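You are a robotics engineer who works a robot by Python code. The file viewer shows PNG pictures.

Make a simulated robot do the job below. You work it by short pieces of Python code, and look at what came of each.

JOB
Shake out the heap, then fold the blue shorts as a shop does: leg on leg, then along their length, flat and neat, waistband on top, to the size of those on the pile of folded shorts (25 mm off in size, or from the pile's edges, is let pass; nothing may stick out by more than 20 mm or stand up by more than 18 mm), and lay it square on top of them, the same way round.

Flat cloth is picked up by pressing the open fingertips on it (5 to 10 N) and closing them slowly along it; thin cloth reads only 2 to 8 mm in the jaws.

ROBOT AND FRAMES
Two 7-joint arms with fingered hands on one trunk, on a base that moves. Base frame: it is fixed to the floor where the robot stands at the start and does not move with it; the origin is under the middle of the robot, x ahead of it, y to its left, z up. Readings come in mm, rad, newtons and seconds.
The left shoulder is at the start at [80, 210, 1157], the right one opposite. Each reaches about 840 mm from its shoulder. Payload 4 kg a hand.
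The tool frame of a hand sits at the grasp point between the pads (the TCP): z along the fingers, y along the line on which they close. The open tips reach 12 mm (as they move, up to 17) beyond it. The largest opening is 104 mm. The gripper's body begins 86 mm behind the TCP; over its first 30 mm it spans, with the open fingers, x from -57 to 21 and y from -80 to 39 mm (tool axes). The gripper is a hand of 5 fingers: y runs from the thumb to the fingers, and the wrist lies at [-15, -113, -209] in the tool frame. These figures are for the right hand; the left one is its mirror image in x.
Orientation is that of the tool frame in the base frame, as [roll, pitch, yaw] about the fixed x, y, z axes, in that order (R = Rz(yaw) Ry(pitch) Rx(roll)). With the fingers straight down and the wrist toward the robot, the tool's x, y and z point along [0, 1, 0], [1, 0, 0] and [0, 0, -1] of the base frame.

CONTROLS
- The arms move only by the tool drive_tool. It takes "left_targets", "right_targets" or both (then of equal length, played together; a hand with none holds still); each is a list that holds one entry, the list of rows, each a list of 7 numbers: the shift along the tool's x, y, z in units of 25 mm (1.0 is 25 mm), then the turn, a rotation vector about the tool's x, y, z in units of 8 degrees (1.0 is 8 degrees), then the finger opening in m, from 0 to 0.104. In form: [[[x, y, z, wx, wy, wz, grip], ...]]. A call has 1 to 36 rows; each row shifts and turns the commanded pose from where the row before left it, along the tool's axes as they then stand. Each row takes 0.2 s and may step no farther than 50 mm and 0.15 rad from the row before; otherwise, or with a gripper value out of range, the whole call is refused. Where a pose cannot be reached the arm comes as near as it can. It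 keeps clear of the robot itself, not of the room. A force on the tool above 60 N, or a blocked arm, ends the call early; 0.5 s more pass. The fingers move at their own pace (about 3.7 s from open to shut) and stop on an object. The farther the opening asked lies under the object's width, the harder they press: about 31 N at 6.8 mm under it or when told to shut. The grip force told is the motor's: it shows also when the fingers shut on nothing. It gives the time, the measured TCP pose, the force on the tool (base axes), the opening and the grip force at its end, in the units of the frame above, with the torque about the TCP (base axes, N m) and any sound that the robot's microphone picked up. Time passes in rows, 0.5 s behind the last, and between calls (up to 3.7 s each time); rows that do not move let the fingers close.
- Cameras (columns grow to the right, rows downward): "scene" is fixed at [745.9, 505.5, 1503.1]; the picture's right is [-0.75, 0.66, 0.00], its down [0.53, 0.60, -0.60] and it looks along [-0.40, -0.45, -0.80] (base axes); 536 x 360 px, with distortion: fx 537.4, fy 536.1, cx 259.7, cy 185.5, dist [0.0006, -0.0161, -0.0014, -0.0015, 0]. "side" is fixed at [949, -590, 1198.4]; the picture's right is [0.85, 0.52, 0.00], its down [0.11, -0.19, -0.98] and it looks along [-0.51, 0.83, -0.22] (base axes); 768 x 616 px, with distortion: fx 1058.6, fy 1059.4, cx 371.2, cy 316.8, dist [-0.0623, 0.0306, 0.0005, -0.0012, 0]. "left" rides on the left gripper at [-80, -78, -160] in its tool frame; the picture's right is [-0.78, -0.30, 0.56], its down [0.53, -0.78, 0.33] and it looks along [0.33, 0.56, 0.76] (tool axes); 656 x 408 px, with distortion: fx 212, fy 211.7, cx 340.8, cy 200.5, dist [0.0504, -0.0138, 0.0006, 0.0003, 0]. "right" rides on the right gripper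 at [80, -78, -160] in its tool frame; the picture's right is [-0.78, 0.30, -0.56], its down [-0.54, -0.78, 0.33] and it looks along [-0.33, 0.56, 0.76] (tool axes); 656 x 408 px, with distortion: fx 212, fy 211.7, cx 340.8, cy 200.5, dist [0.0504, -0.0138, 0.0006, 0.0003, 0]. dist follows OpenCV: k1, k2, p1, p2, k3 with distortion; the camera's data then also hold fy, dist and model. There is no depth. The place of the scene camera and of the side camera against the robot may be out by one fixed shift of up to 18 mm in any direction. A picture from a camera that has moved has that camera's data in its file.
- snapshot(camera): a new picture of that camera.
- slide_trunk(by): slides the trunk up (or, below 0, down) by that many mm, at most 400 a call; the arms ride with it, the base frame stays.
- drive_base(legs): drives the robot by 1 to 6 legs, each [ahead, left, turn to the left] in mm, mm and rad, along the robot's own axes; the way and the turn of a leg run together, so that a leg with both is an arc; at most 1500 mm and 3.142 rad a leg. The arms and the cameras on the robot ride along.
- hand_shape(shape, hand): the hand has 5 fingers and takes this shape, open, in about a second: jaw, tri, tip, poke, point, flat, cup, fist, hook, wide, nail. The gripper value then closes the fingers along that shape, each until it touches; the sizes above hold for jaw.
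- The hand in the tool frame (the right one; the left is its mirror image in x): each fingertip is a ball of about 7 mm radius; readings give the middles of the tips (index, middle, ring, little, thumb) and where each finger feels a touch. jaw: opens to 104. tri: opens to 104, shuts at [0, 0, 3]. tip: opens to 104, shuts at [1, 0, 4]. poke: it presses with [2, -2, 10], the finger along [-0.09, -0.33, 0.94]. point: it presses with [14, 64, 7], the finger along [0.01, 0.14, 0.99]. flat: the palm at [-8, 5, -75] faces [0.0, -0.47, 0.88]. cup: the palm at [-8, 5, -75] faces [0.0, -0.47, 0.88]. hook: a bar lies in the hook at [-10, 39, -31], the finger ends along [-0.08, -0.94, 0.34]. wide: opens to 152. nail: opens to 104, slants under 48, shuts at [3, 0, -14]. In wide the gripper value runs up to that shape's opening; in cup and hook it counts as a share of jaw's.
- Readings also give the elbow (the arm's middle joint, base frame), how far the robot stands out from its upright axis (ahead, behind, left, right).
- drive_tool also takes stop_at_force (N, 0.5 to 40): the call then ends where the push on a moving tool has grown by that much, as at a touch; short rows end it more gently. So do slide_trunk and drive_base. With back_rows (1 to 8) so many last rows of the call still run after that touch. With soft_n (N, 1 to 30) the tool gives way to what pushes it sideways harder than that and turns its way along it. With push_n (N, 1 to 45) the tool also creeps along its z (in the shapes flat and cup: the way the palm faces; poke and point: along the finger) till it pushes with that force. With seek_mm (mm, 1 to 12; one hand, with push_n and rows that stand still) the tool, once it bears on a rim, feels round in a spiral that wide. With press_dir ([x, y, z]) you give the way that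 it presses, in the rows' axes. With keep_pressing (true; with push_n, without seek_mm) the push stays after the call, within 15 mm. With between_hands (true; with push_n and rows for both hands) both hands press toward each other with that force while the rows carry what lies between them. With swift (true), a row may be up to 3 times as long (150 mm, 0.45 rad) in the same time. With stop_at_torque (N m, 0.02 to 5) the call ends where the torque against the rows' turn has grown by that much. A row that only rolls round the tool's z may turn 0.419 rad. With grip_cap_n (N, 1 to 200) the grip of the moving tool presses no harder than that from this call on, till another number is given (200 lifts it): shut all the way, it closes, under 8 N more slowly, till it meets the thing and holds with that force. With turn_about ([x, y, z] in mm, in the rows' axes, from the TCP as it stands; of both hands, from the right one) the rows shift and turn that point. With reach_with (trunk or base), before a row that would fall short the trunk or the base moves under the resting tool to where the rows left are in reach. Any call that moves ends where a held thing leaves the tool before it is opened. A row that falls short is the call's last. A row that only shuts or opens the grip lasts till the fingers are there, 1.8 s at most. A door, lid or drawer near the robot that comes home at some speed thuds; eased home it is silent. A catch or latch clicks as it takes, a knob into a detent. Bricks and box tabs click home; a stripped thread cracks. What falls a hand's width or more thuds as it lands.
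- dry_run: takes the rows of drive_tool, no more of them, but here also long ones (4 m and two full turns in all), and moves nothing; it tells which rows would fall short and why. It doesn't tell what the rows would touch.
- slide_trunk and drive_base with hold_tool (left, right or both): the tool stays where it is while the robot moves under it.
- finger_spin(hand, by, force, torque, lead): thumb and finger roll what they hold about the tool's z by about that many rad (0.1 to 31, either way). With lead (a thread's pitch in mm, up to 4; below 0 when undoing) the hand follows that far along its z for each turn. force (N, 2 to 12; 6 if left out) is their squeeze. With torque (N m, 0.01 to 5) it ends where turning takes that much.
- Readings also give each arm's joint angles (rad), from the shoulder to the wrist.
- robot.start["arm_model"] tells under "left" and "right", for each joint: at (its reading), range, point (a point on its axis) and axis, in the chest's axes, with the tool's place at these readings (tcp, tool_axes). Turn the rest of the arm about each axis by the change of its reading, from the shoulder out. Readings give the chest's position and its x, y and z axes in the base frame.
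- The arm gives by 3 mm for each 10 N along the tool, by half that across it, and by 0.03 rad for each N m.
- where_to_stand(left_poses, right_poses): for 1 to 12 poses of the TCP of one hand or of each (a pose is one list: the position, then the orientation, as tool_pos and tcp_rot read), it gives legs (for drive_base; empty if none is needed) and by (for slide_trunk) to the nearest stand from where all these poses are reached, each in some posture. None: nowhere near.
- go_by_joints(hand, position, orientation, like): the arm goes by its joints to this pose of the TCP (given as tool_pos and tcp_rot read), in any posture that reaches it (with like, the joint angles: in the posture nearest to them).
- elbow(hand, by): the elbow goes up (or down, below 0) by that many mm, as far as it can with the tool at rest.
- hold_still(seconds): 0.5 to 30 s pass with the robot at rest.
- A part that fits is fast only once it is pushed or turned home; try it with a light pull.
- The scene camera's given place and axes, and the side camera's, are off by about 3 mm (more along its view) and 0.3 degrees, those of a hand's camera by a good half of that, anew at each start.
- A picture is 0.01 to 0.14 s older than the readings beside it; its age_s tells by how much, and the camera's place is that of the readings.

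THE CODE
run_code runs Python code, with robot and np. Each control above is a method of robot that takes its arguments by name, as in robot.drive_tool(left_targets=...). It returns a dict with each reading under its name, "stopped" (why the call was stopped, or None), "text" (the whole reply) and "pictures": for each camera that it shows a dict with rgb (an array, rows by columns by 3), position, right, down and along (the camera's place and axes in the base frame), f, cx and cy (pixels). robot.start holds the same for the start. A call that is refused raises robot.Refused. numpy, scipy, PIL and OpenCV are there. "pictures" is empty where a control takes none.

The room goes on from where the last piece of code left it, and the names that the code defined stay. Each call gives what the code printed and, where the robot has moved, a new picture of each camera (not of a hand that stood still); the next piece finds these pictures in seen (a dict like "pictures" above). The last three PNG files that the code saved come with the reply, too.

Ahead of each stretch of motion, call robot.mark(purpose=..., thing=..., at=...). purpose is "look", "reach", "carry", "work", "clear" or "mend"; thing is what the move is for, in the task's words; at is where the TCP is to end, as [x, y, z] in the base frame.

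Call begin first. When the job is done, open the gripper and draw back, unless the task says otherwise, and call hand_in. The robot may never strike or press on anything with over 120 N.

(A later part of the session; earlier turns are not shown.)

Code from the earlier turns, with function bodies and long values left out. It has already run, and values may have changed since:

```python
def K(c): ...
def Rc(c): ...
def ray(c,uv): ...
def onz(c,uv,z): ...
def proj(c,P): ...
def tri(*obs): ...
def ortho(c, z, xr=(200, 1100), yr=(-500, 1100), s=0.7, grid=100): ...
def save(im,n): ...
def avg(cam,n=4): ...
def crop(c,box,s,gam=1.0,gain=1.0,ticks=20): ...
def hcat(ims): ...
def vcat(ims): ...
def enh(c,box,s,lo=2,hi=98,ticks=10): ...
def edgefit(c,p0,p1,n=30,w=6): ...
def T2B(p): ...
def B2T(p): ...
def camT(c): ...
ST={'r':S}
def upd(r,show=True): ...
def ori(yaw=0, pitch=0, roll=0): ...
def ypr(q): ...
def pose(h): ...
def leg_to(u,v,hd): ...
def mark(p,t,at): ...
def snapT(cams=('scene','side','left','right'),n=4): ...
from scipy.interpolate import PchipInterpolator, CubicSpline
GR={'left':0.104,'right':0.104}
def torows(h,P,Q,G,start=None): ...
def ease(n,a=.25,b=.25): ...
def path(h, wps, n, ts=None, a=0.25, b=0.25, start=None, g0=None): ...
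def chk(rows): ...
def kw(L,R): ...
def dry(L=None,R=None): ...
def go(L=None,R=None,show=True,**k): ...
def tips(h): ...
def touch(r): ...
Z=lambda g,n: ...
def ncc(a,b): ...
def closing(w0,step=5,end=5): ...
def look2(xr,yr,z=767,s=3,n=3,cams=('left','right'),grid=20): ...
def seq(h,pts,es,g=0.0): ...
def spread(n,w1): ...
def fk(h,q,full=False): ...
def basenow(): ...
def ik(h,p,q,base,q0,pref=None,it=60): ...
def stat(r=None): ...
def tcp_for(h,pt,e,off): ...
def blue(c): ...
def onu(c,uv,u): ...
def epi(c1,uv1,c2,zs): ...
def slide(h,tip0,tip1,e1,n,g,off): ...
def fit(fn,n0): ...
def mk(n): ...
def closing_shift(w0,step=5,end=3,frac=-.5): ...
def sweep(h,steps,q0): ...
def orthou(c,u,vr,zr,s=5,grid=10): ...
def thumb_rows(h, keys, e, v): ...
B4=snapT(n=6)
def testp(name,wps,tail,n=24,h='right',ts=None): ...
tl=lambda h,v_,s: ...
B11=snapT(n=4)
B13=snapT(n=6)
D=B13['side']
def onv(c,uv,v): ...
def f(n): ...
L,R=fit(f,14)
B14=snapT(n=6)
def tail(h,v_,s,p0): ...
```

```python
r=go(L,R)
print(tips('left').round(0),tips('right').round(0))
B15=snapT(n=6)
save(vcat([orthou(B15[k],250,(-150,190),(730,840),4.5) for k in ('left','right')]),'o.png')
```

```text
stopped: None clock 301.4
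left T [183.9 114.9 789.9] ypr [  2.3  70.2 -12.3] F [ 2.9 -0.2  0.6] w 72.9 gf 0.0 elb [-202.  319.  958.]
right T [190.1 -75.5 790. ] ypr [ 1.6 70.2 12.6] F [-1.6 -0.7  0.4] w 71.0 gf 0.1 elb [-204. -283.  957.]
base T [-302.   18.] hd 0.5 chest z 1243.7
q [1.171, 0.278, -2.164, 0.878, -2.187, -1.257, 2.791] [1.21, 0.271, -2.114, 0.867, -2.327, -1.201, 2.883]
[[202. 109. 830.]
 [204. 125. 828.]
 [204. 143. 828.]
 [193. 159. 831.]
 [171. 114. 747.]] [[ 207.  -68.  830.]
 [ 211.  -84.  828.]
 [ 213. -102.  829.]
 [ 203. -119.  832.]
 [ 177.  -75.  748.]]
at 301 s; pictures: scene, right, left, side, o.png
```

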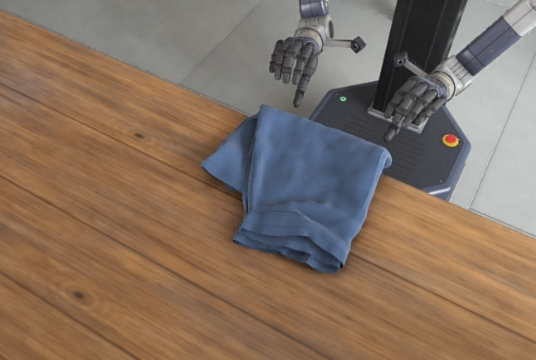

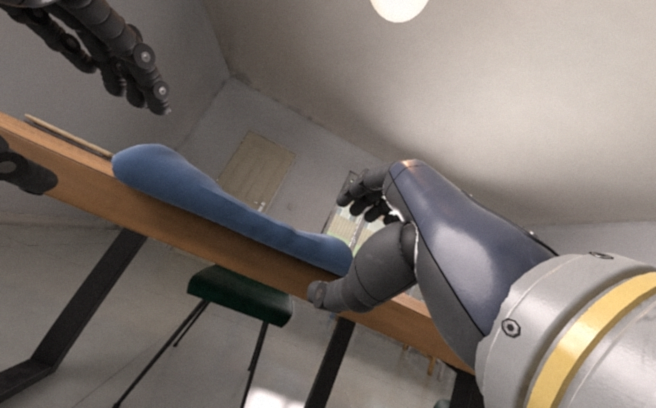

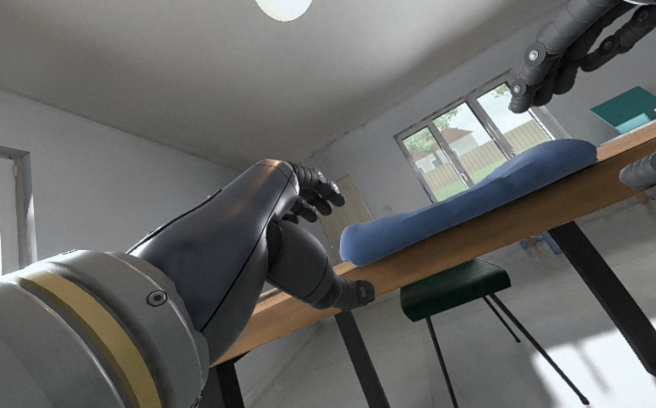

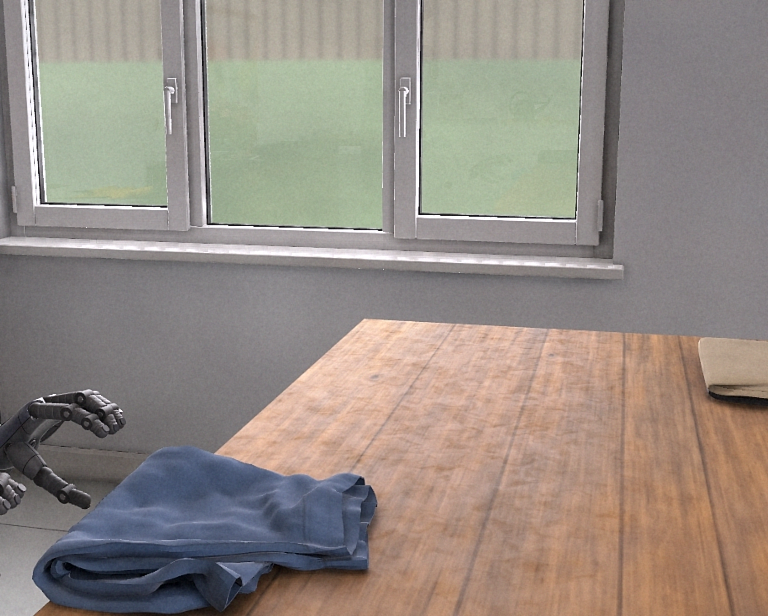

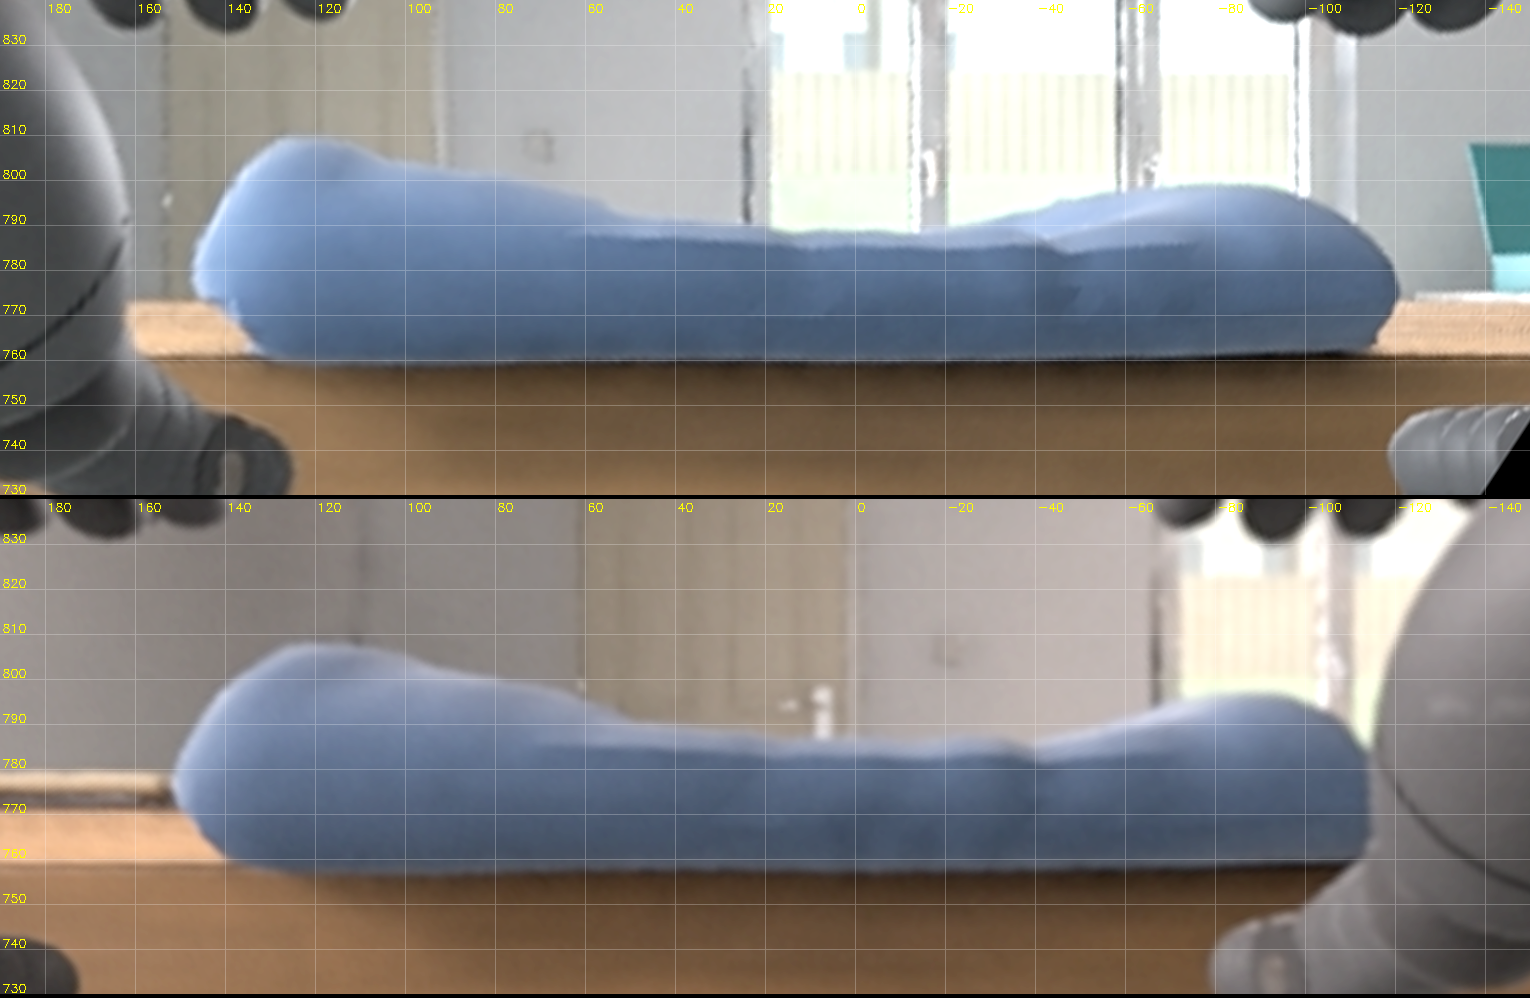

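```python
def thumb_rows2(h,keys,yaw,roll,v):
    # keys: (row, thumb u, thumb z, opening mm, pitch)
    p0,q0=pose(h);w0=GR[h]*1000;e0=ypr(q0)
    off=lambda w,q:q.apply([0,-(8+w/2),2.8])
    t0=p0+off(w0,q0)
    K=np.array([[0,t0[0],t0[2],w0,e0[1]]]+[list(k) for k in keys],float);n=int(K[-1,0]);t=np.arange(1,n+1)
    UZ=PchipInterpolator(K[:,0],K[:,1:3])(t);W=np.interp(t,K[:,0],K[:,3]);Pi=np.interp(t,K[:,0],K[:,4]);V=np.interp(t,[0,K[1,0]],[t0[1],v])
    Q=[ori(yaw,p_,roll) for p_ in Pi]
    P=[np.array([uz[0],vv,uz[1]])-off(w,q) for uz,w,vv,q in zip(UZ,W,V,Q)]
    return torows(h,P,Q,W/1000)
L=thumb_rows2('left',[(6,249,748,72,70),(9,253,765,62,70),(11,258,777,56,69),(15,274,782,46,67),(24,274,781,0,58),(27,274,781,0,58)],2,-12,116)
R=thumb_rows2('right',[(6,250,749,72,70),(9,254,765,60,70),(11,260,777,52,69),(15,282,782,42,67),(24,282,781,0,58),(27,282,781,0,58)],2,12,-78)
dry(L,R)
mark('reach','fold edge of the blue shorts',(277,116,789))
r=go(L,R)
print(tips('left').round(0),tips('right').round(0))
B16=snapT(n=6)
save(vcat([orthou(B16[k],250,(-150,190),(740,850),4.5) for k in ('left','right')]),'o.png')
save(crop(B16['side'],(0,400,440,616),3.2,gam=.65,gain=1.3),'d.png')
save(crop(B16['scene'],(190,60,430,290),4.5,gam=.75,gain=1.3,ticks=20),'s.png')
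```

```text
steps [(np.float64(19.8), np.float64(0.017)), (np.float64(18.4), np.float64(0.017))]
every row is in reach
left fingertips at the last pose, as now bent (base frame): [[253.0, 199.0, 824.0], [250.0, 216.0, 823.0], [245.0, 232.0, 822.0], [230.0, 244.0, 828.0], [208.0, 189.0, 751.0]]
right fingertips at the last pose, as now bent (base frame): [[316.0, 29.0, 824.0], [324.0, 15.0, 822.0], [331.0, -1.0, 823.0], [328.0, -20.0, 828.0], [275.0, 7.0, 750.0]]
stopped: None clock 307.4
left T [276.5 116.1 788.6] ypr [  1.8  57.7 -11.6] F [ 2.1 -1.2 -0.3] w 9.0 gf 31.1 elb [-164.  314.  962.]
right T [284.6 -78.7 789.2] ypr [ 2.5 57.8 11.4] F [-1.3 -1.4 -0.3] w 6.6 gf 31.0 elb [-151. -289.  967.]
base T [-302.   18.] hd 0.5 chest z 1243.3
q [0.792, 0.346, -1.644, 0.929, -2.075, -0.836, 2.744] [0.782, 0.396, -1.665, 0.904, -2.115, -0.815, 2.831]
[[287. 112. 799.]
 [288. 127. 798.]
 [286. 144. 792.]
 [278. 159. 798.]
 [274. 115. 785.]] [[ 296.  -71.  800.]
 [ 297.  -86.  797.]
 [ 294. -106.  791.]
 [ 288. -123.  797.]
 [ 282.  -76.  786.]]
at 307 s; pictures: scene, right, left, side, o.png, d.png, s.png
```

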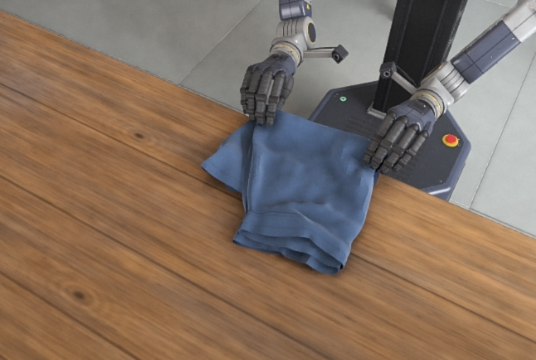

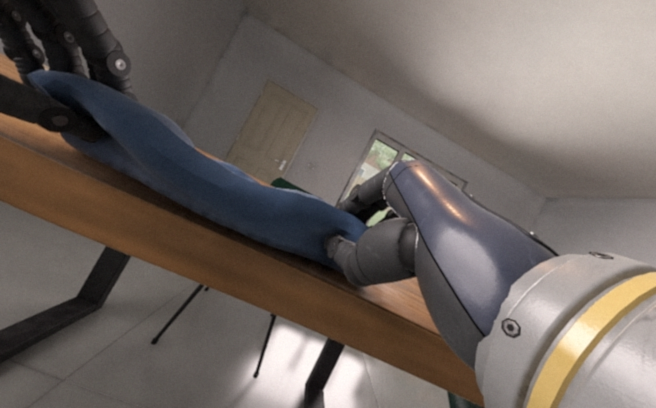

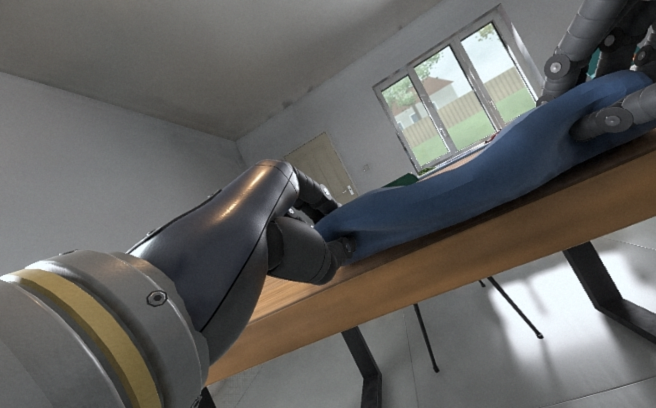

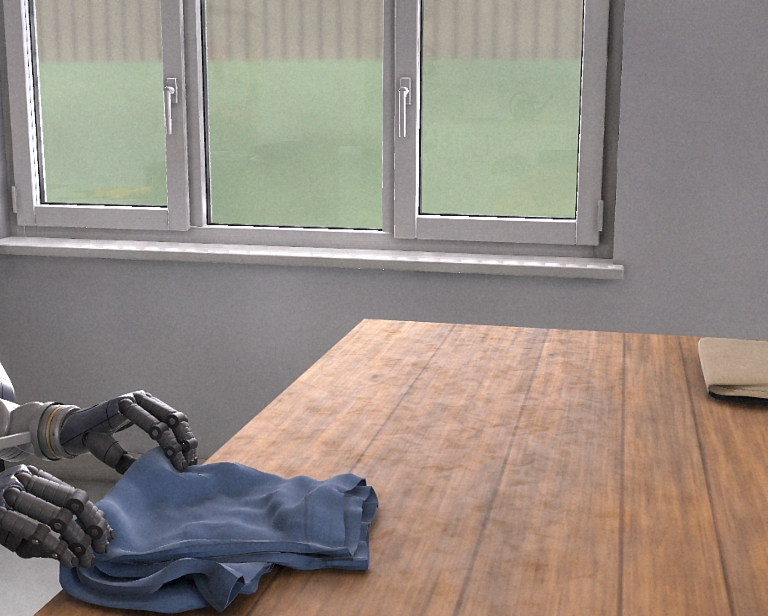

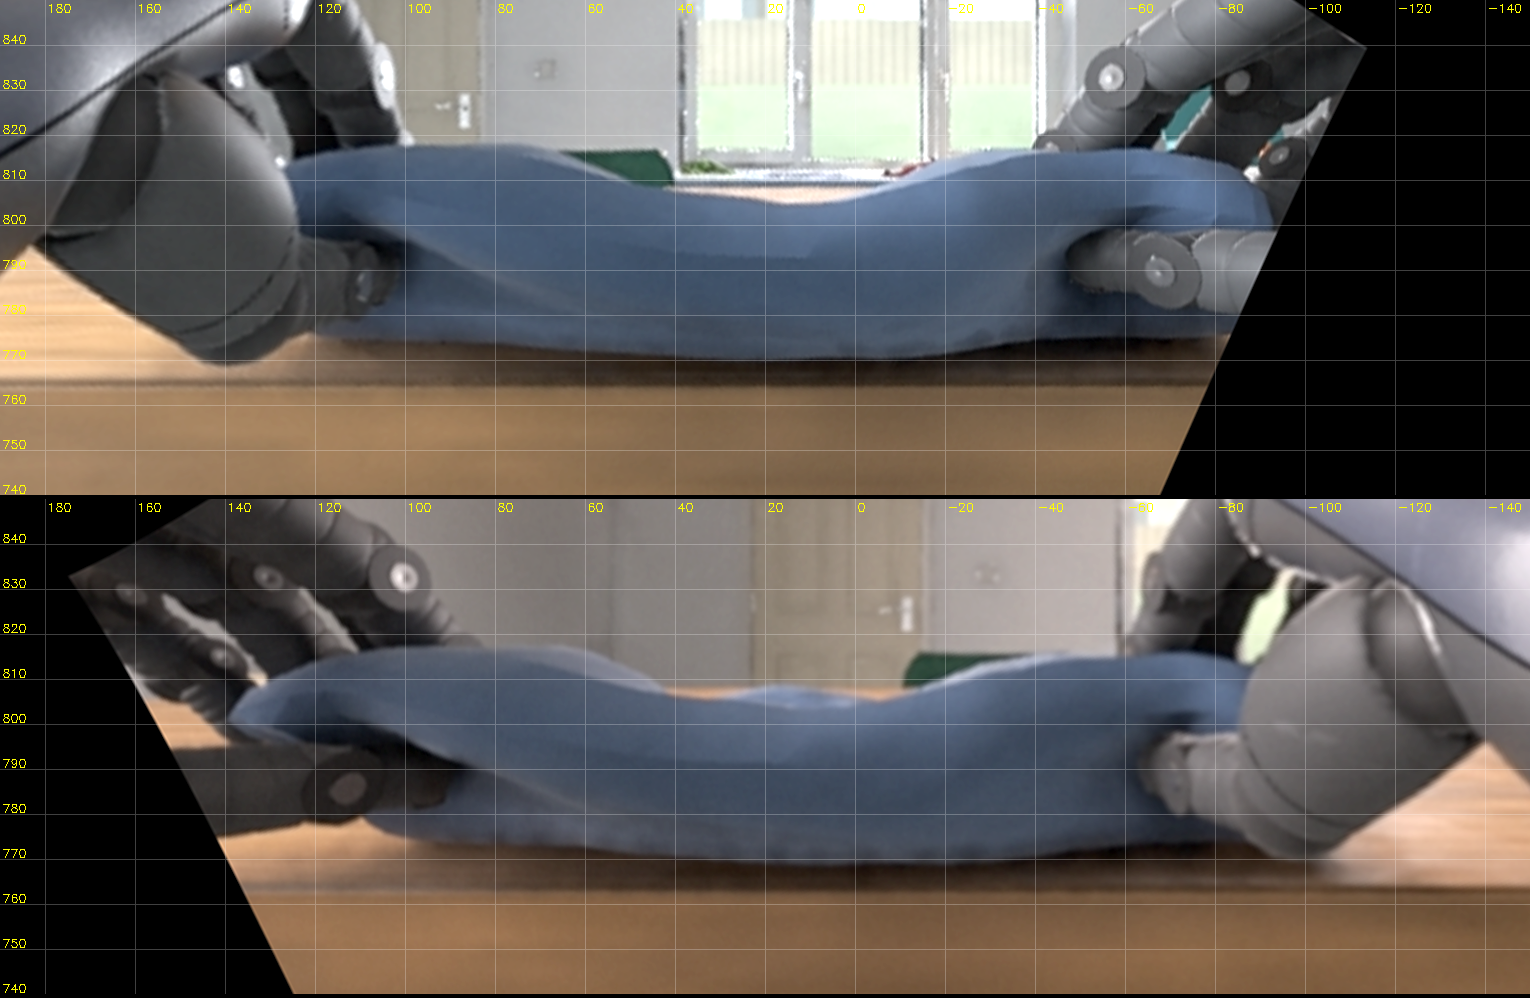

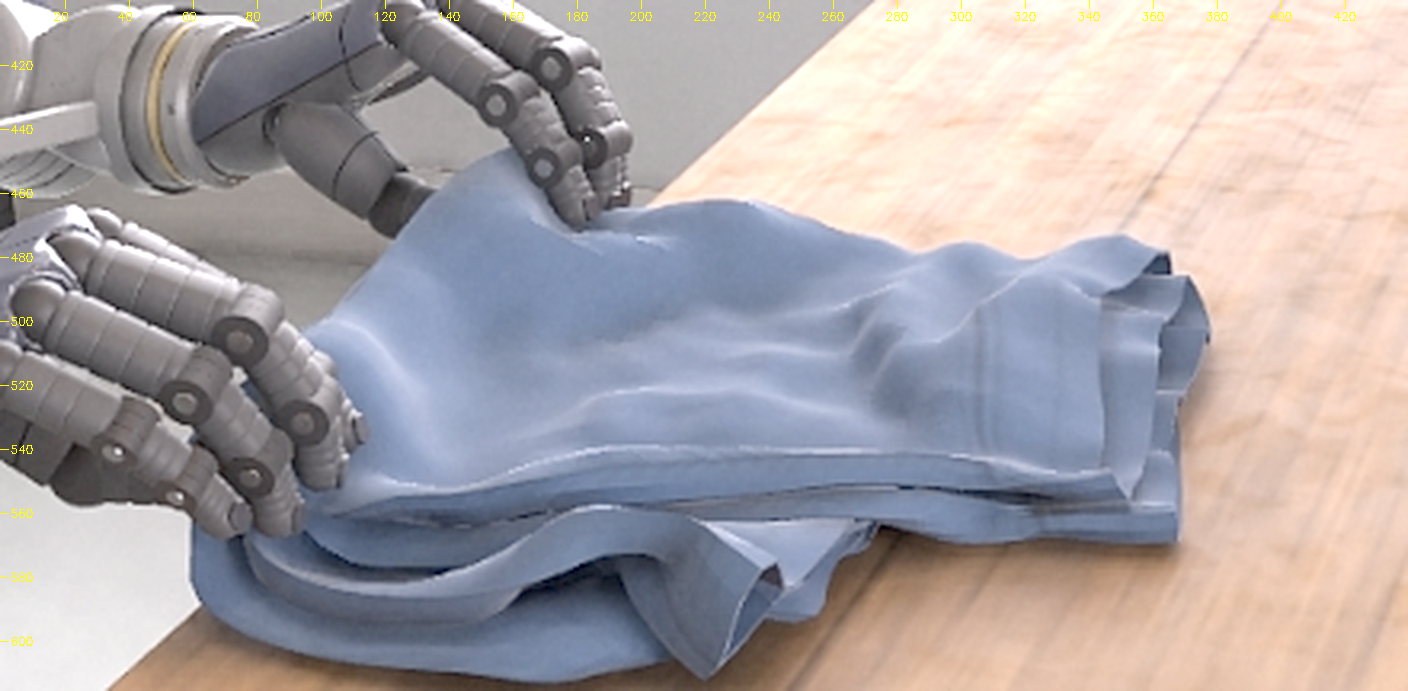

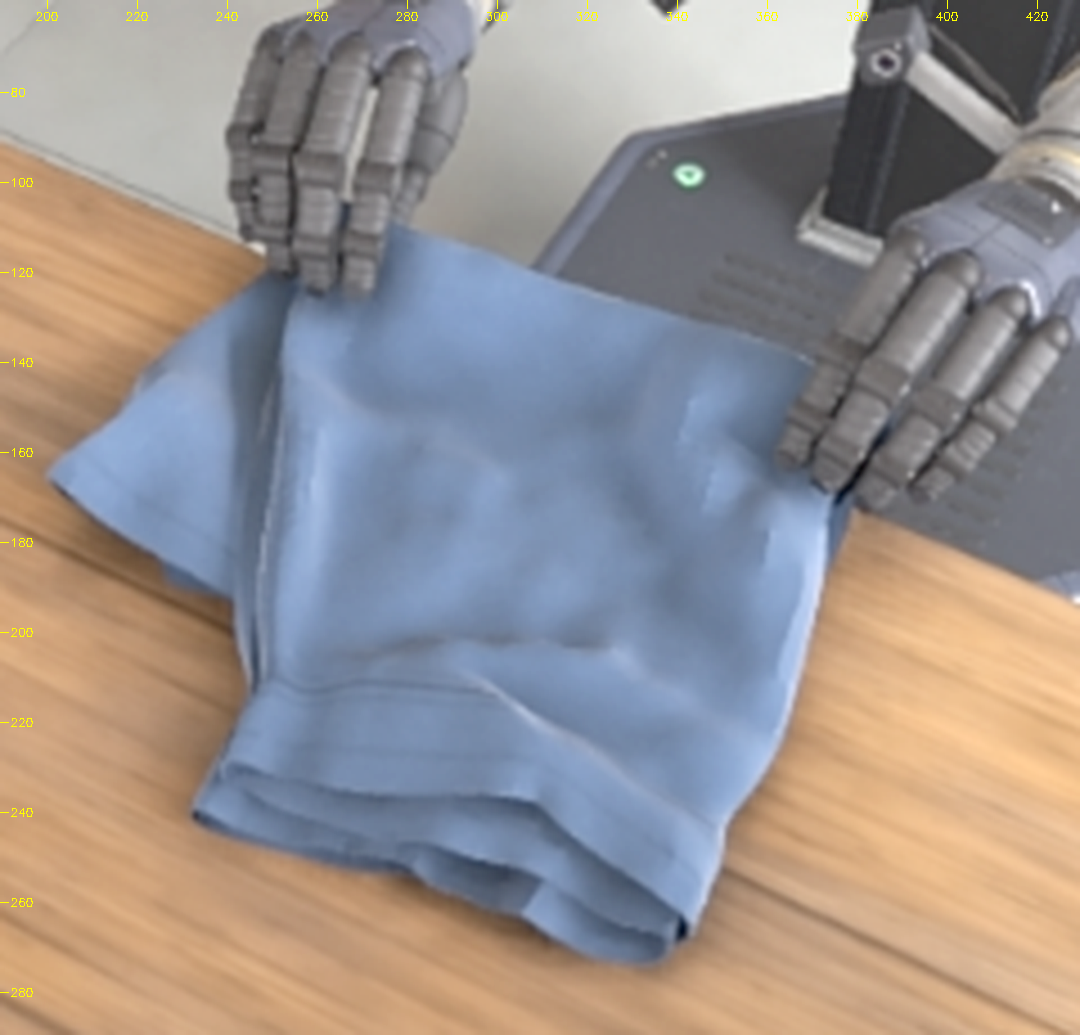

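```python
def f(n):
    L=path('left',[((290,116,830),(2,58,-12),0),((385,116,960),(1,56,-12),0),((470,116,1075),(0,52,-12),0)],n)
    R=path('right',[((297,-79,830),(2,58,12),0),((388,-79,960),(1,56,12),0),((469,-79,1075),(0,52,12),0)],n)
    return L,R
L,R=fit(f,16);dry(L,R)
mark('carry','folded blue shorts',(470,116,1075))
r=go(L,R)
B17=snapT(n=6)
save(crop(B17['side'],(100,130,520,616),2.2,gam=.65,gain=1.3),'d.png')
save(hcat([crop(B17['left'],(280,130,656,408),2.5,gam=.7,gain=1.5),crop(B17['right'],(20,130,400,408),2.5,gam=.7,gain=1.5)]),'h.png')
```

```text
steps [(np.float64(29.6), np.float64(0.015)), (np.float64(29.1), np.float64(0.015))]
every row is in reach
left fingertips at the last pose, as now bent (base frame): [[422.0, 257.0, 1085.0], [419.0, 271.0, 1084.0], [411.0, 286.0, 1078.0], [399.0, 299.0, 1085.0], [408.0, 255.0, 1073.0]]
right fingertips at the last pose, as now bent (base frame): [[479.0, 80.0, 1085.0], [485.0, 66.0, 1081.0], [486.0, 47.0, 1076.0], [486.0, 28.0, 1083.0], [467.0, 72.0, 1073.0]]
stopped: None clock 311.8
left T [ 470.2  116.6 1075.2] ypr [  0.4  52.2 -12.3] F [ 1.4 -1.  -1.2] w 6.2 gf 30.6 elb [  -6.  347. 1072.]
right T [ 468.1  -79.9 1074.9] ypr [ 0.3 52.3 11.9] F [-2.5 -1.4 -2.9] w 5.5 gf 30.3 elb [  -6. -313. 1069.]
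base T [-302.   18.] hd 0.5 chest z 1242.5
q [0.429, 0.993, -1.157, 1.155, -0.494, -0.41, 1.485] [0.44, 0.979, -1.15, 1.175, -0.487, -0.415, 1.457]
at 312 s; pictures: scene, right, left, side, d.png, h.png
```

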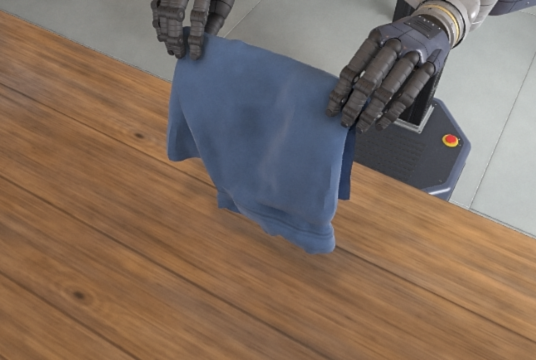

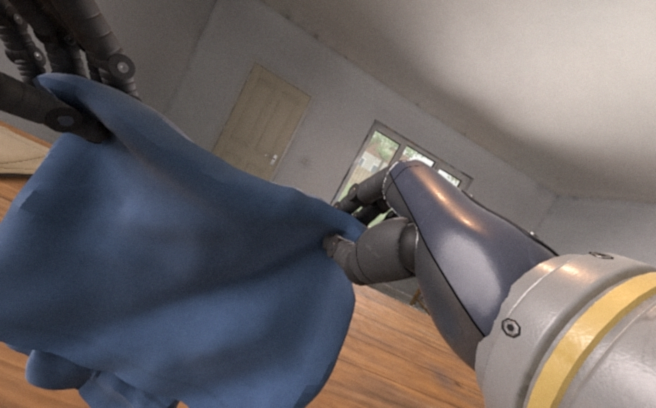

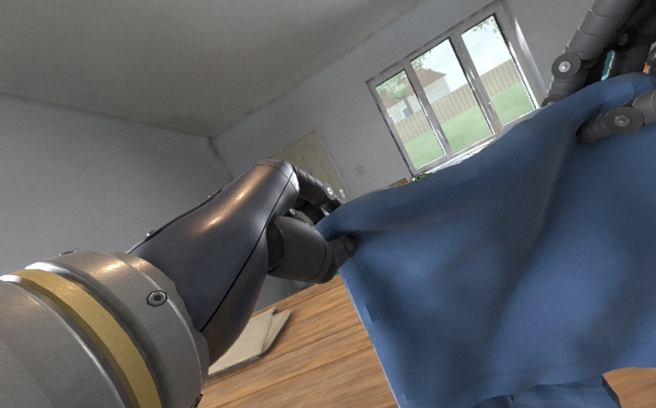

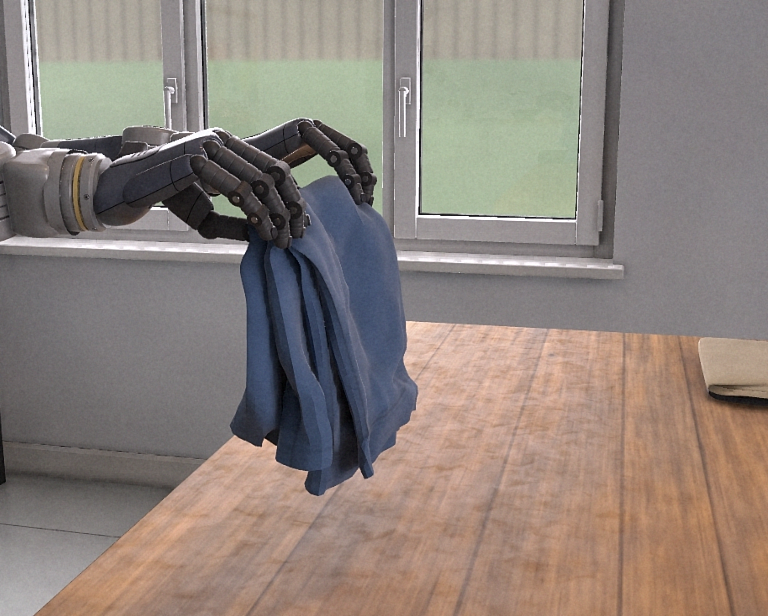

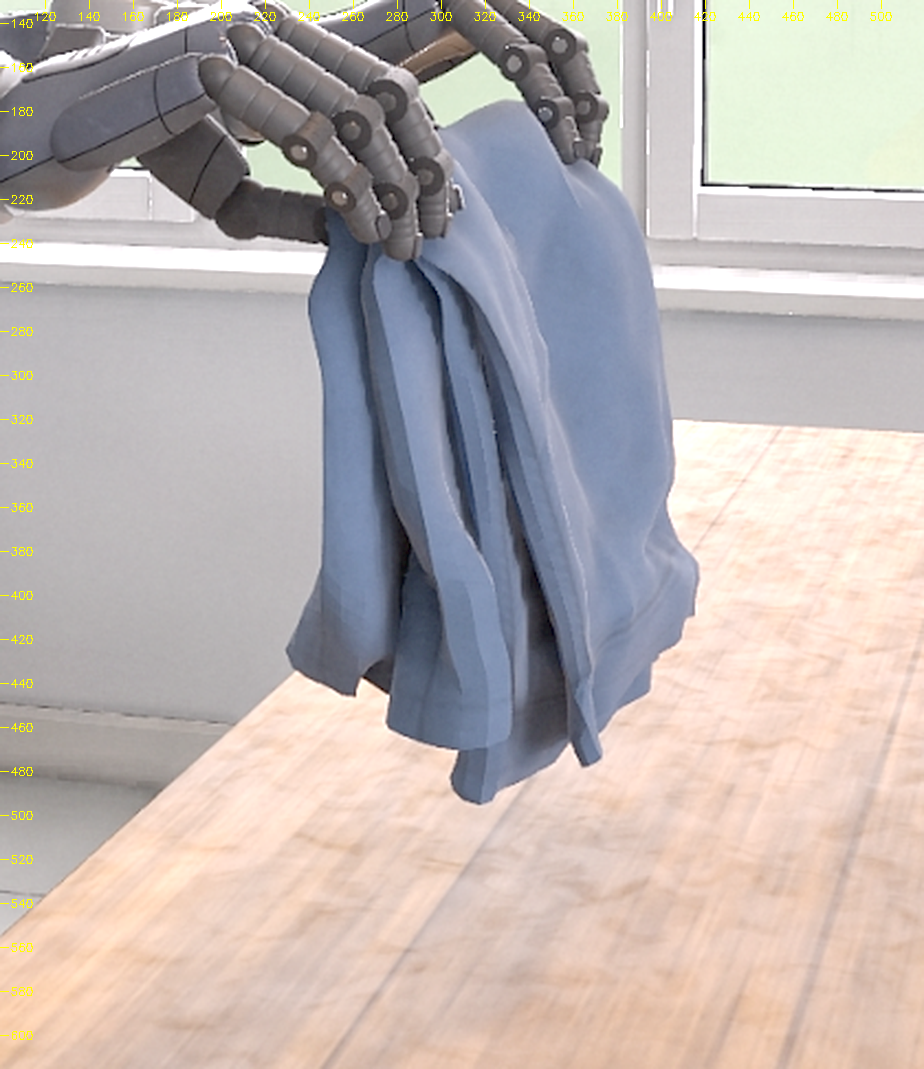

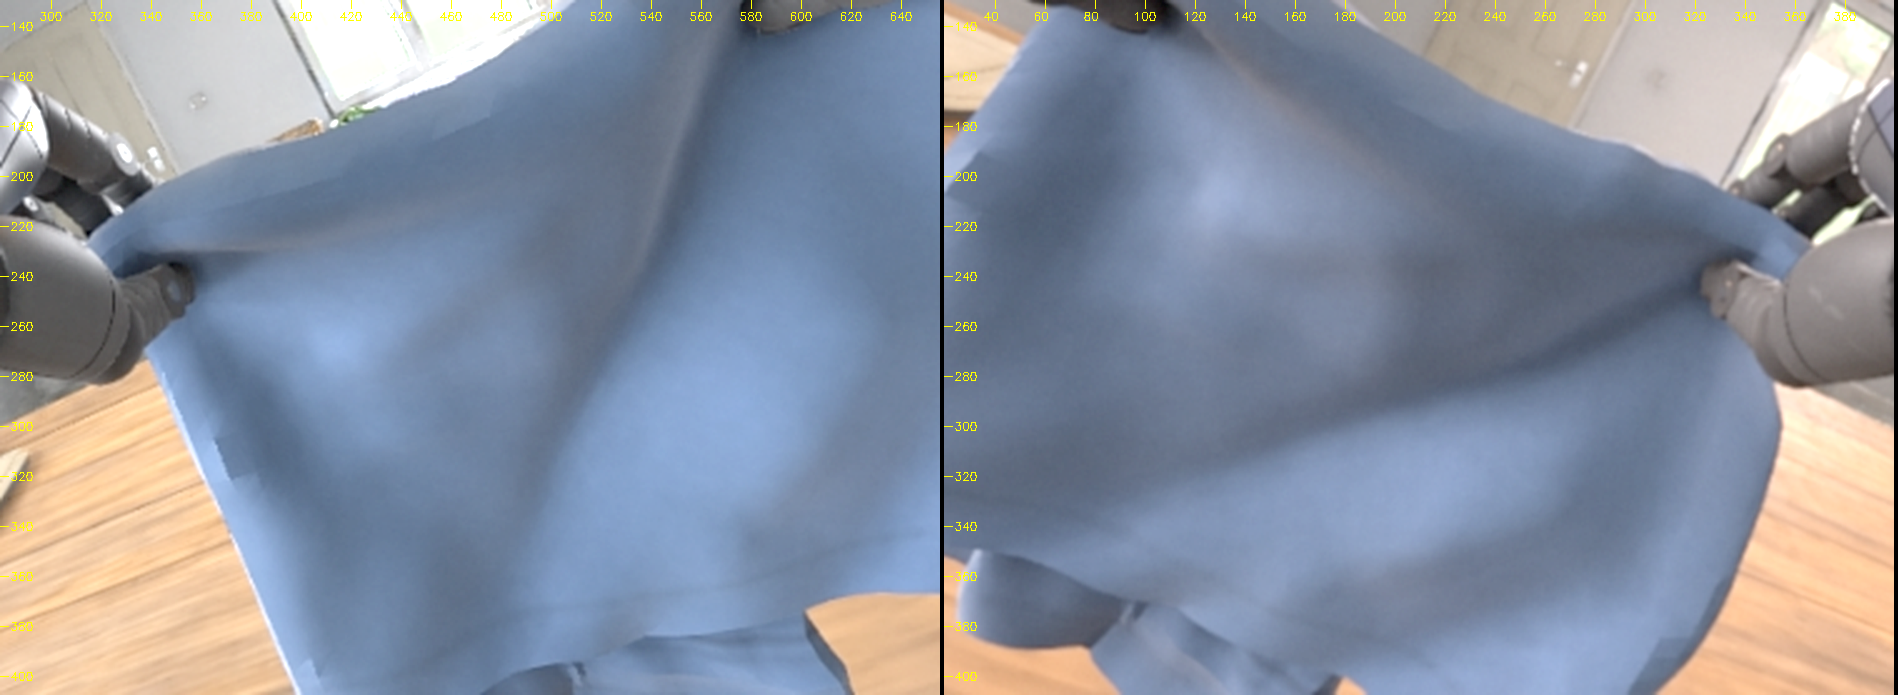

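```python
D=B17['side'];S=B17['scene']
print('thumb',tips('right')[4].round(0),proj(D,tips('right')[[4,2]]).round(0))
for nm,px,v_ in [('Bcorner',(231,428),-110),('Bcorner2',(260,444),-120),('Them',(277,460),-100),('Them2',(325,469),-120),('bandT',(318,494),0),('bandB',(368,478),0),('bandL',(415,408),140)]:
    print(nm,onv(D,px,v_).round(0))
print(tri((D,(325,469)),(S,(170,160))),tri((D,(368,478)),(S,(219,207))),tri((D,(415,408)),(S,(333,252))))
qL=ST['r']['left_joint angles'];qR=ST['r']['right_joint angles']
for bb in ([285,890,0,1243],[290,890,-10,1243],[290,890,-10,1180],[290,890,-15,1180]):
    print(bb)
    for h,vv,s,q0 in (('left',838,-1,qL),('right',643,1,qR)):
        sweep(h,[((1130,vv,1030),(0,52,12*s),bb),((1090,vv,950),(0,52,12*s),bb),((980,vv,890),(0,48,12*s),bb),((888,vv,812),(0,42,12*s),bb)],q0)
```

```text
thumb [ 466.  -77. 1072.] [[287. 247.]
 [288. 250.]]
Bcorner [ 427. -110.  932.]
Bcorner2 [ 455. -120.  925.]
Them [ 461. -100.  905.]
Them2 [ 507. -120.  909.]
bandT [465.   0. 837.]
bandB [512.   0. 856.]
bandL [526. 140. 879.]
(array([ 505.9, -111.8,  904.4]), [1.9, 1.9]) (array([518.3, -22.9, 864.9]), [1.4, 1.4]) (array([518.3, 153.5, 877.9]), [6.1, 6.1])
[285, 890, 0, 1243]
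l (1130, 838, 1030) (0, 52, -12) 285 err 2.8 [-0.34  1.26 -1.    0.03 -1.51 -0.35  2.66] elb [ 635. 1019. 1142.] wr [ 899.  897. 1066.]
l (1090, 838, 950) (0, 52, -12) 285 err 0.1 [-0.33  1.09 -1.04  0.12 -1.53 -0.49  2.72] elb [ 616. 1030. 1096.] wr [861. 896. 985.]
l (980, 838, 890) (0, 48, -12) 285 err 0.0 [-0.1   0.66 -0.86  0.82 -1.33 -0.56  2.07] elb [ 537. 1096.  999.] wr [754. 896. 941.]
l (888, 838, 812) (0, 42, -12) 285 err 0.0 [-0.05  0.4  -0.9   0.97 -1.38 -0.62  2.03] elb [ 471. 1109.  963.] wr [669. 896. 886.]
r (1130, 643, 1030) (0, 52, 12) 285 err 0.0 [ 0.29  1.05 -0.53  0.47 -0.71  0.25  1.28] elb [ 601.  595. 1079.] wr [ 901.  585. 1065.]
r (1090, 643, 950) (0, 52, 12) 285 err 0.0 [ 0.29  0.85 -0.35  0.53 -0.67  0.34  1.03] elb [ 565.  612. 1030.] wr [861. 585. 985.]
r (980, 643, 890) (0, 48, 12) 285 err 0.0 [ 0.65  0.48 -0.72  1.03 -0.88  0.22  1.31] elb [455. 591. 970.] wr [754. 585. 941.]
r (888, 643, 812) (0, 42, 12) 285 err 0.0 [ 1.04  0.22 -0.97  1.17 -1.12  0.32  1.4 ] elb [377. 622. 948.] wr [669. 585. 886.]
[290, 890, -10, 1243]
l (1130, 838, 1030) (0, 52, -12) 290 err 0.0 [ 0.05  1.03 -0.82  0.6  -1.1  -0.39  1.93] elb [ 652. 1065. 1077.] wr [ 901.  896. 1065.]
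l (1090, 838, 950) (0, 52, -12) 290 err 0.0 [ 0.06  0.87 -0.88  0.63 -1.38 -0.49  2.22] elb [ 624. 1072. 1040.] wr [861. 896. 985.]
l (980, 838, 890) (0, 48, -12) 290 err 0.0 [ 0.19  0.49 -0.86  1.05 -1.33 -0.55  1.92] elb [ 534. 1098.  974.] wr [754. 896. 941.]
l (888, 838, 812) (0, 42, -12) 290 err 0.0 [ 0.27  0.23 -0.93  1.15 -1.47 -0.59  1.96] elb [ 460. 1103.  949.] wr [669. 896. 886.]
r (1130, 643, 1030) (0, 52, 12) 290 err 4.8 [-0.03  1.25 -0.11  0.03 -0.75  0.4   0.94] elb [ 606.  625. 1131.] wr [ 897.  586. 1067.]
r (1090, 643, 950) (0, 52, 12) 290 err 0.0 [-0.02  1.06 -0.03  0.12 -0.7   0.49  0.79] elb [ 579.  628. 1080.] wr [861. 585. 985.]
r (980, 643, 890) (0, 48, 12) 290 err 0.0 [ 0.22  0.55 -0.4   0.87 -0.97  0.28  1.28] elb [457. 607. 977.] wr [754. 585. 941.]
r (888, 643, 812) (0, 42, 12) 290 err 0.0 [ 0.46  0.28 -0.56  1.05 -1.13  0.31  1.37] elb [377. 620. 950.] wr [669. 585. 886.]
[290, 890, -10, 1180]
l (1130, 838, 1030) (0, 52, -12) 290 err 0.0 [ 0.13  1.12 -0.96  0.75 -0.66 -0.47  1.61] elb [ 669. 1086. 1041.] wr [ 901.  896. 1065.]
l (1090, 838, 950) (0, 52, -12) 290 err 0.0 [ 0.15  0.91 -0.95  0.84 -0.97 -0.51  1.82] elb [ 634. 1093.  988.] wr [861. 896. 985.]
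l (980, 838, 890) (0, 48, -12) 290 err 0.0 [ 0.3   0.56 -1.    1.25 -0.97 -0.63  1.6 ] elb [ 551. 1117.  922.] wr [754. 896. 941.]
l (888, 838, 812) (0, 42, -12) 290 err 0.0 [ 0.43  0.25 -1.08  1.38 -1.14 -0.63  1.6 ] elb [ 462. 1115.  888.] wr [669. 896. 886.]
r (1130, 643, 1030) (0, 52, 12) 290 err 0.0 [ 0.06  1.27 -0.72  0.28 -0.53  0.24  1.33] elb [ 601.  588. 1076.] wr [ 901.  585. 1065.]
r (1090, 643, 950) (0, 52, 12) 290 err 0.0 [ 0.12  1.01 -0.58  0.49 -0.54  0.23  1.13] elb [ 561.  585. 1006.] wr [861. 585. 985.]
r (980, 643, 890) (0, 48, 12) 290 err 0.0 [ 0.56  0.72 -1.08  1.08 -0.62  0.01  1.38] elb [459. 526. 948.] wr [754. 585. 941.]
r (888, 643, 812) (0, 42, 12) 290 err 0.0 [ 0.96  0.54 -1.44  1.29 -0.64 -0.01  1.35] elb [377. 521. 921.] wr [669. 585. 886.]
[290, 890, -15, 1180]
l (1130, 838, 1030) (0, 52, -12) 290 err 0.0 [ 0.29  1.08 -1.    0.88 -0.59 -0.52  1.55] elb [ 678. 1095. 1030.] wr [ 901.  896. 1065.]
l (1090, 838, 950) (0, 52, -12) 290 err 0.0 [ 0.31  0.86 -0.98  0.96 -0.92 -0.53  1.74] elb [ 639. 1098.  977.] wr [861. 896. 985.]
l (980, 838, 890) (0, 48, -12) 290 err 0.0 [ 0.47  0.51 -1.06  1.33 -0.96 -0.64  1.57] elb [ 552. 1117.  915.] wr [754. 896. 941.]
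l (888, 838, 812) (0, 42, -12) 290 err 0.0 [ 0.65  0.16 -1.15  1.44 -1.18 -0.59  1.56] elb [ 450. 1103.  883.] wr [669. 896. 886.]
r (1130, 643, 1030) (0, 52, 12) 290 err 7.9 [-0.12  1.36 -0.44  0.03 -0.62  0.33  1.15] elb [ 596.  616. 1101.] wr [ 894.  587. 1066.]
r (1090, 643, 950) (0, 52, 12) 290 err 0.0 [-0.07  1.11 -0.33  0.26 -0.63  0.34  1.03] elb [ 565.  610. 1030.] wr [861. 585. 985.]
r (980, 643, 890) (0, 48, 12) 290 err 0.0 [ 0.36  0.73 -0.94  0.98 -0.83  0.05  1.54] elb [457. 540. 949.] wr [754. 585. 941.]
r (888, 643, 812) (0, 42, 12) 290 err 0.0 [ 0.75  0.56 -1.33  1.21 -0.86 -0.    1.56] elb [377. 524. 922.] wr [669. 585. 886.]
at 312 s; pictures: none, as the robot has not moved
```

```python
save(hcat([ortho(B4['left'],0,xr=(-100,800),yr=(200,1100),s=.8,grid=50),ortho(B4['right'],0,xr=(-100,800),yr=(200,1100),s=.8,grid=50)]),'o.png')
ims=[]
for z in (150,200,250):
    ims.append(ortho(B11['left'],z,xr=(-400,300),yr=(-310,390),s=.8,grid=50))
    ims.append(ortho(B11['right'],z,xr=(-400,300),yr=(-310,390),s=.8,grid=50))
save(vcat([hcat(ims[0::2]),hcat(ims[1::2])]),'h.png')
```

```text
at 312 s; pictures: o.png, h.png
```

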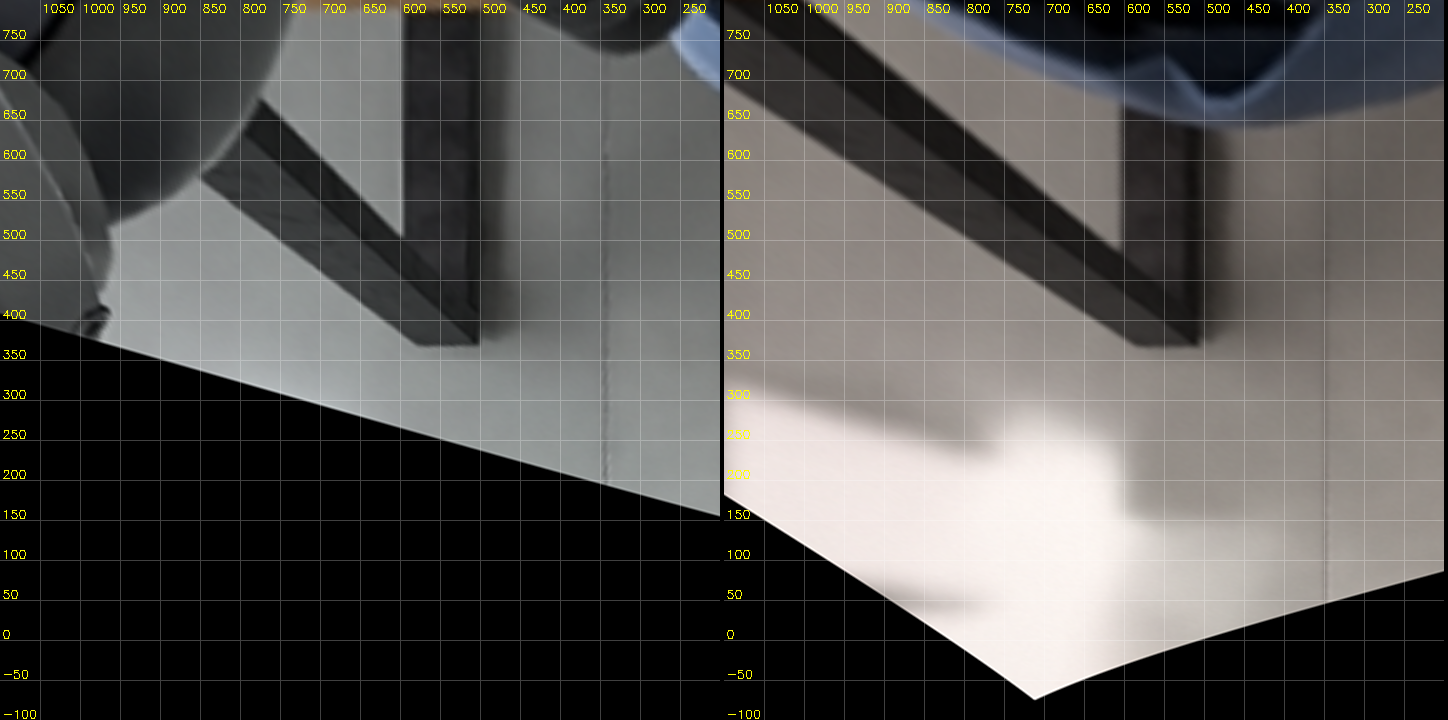

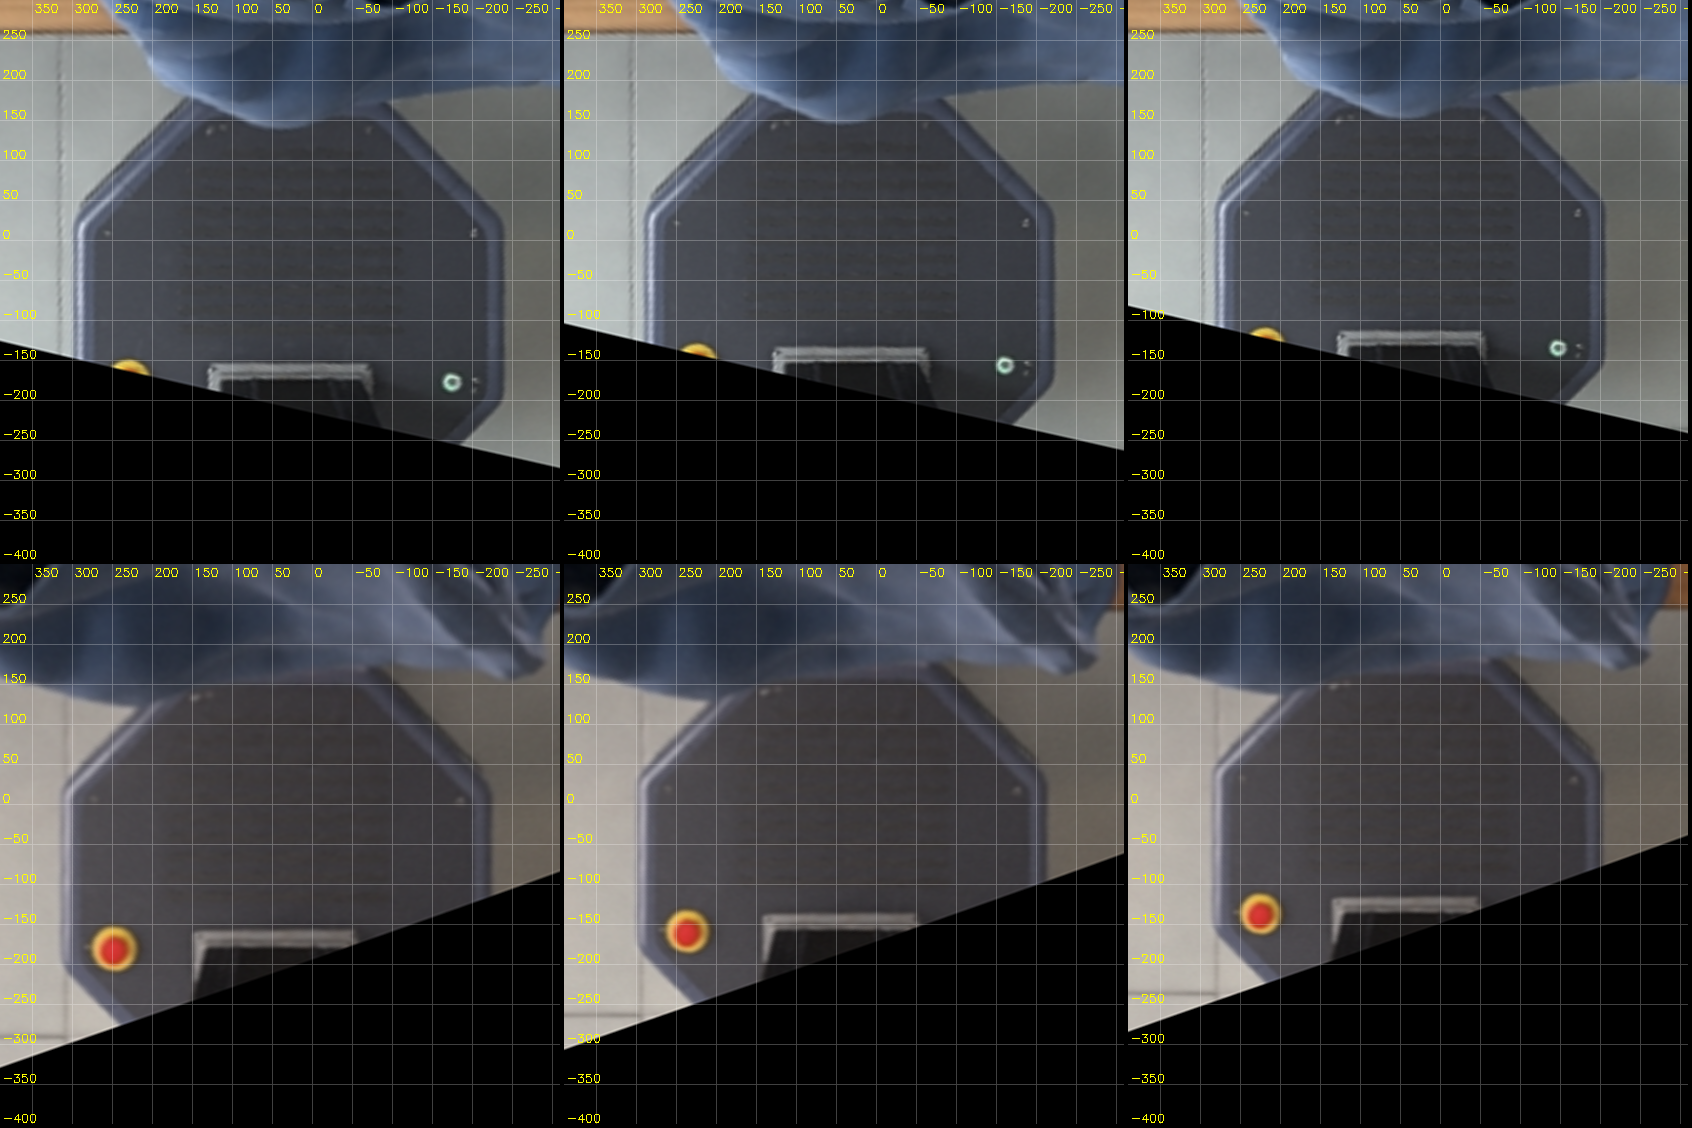

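```python
print('wall foot',onz(B17['side'],(60,480),0).round(0),onz(B17['side'],(170,488),0).round(0))
mark('carry','folded blue shorts',(830,880,1075))
r=upd(robot.drive_base(legs=[leg_to(40,885,-7)]))
B18=snapT(n=8)
save(hcat([ortho(B18[k],787,xr=(780,1180),yr=(520,940),s=2,grid=20) for k in ['left','right']]),'o.png')
```

```text
wall foot [-925. 1902.    0.] [-568. 1923.    0.]
stopped: None clock 317.5
left T [ 824.9  890.6 1074.9] ypr [ -7.   52.2 -12.4] F [ 0.8 -1.3 -2.2] w 6.2 gf 31.3 elb [ 382. 1181. 1072.]
right T [ 797.4  695.9 1074.8] ypr [-7.6 52.2 12. ] F [-1.7 -0.8 -2.2] w 5.5 gf 30.6 elb [ 297.  527. 1068.]
base T [ 45. 888.] hd -7.5 chest z 1242.5
q [0.429, 0.993, -1.157, 1.155, -0.494, -0.41, 1.485] [0.436, 0.979, -1.148, 1.175, -0.485, -0.422, 1.456]
at 318 s; pictures: scene, right, left, side, o.png
```

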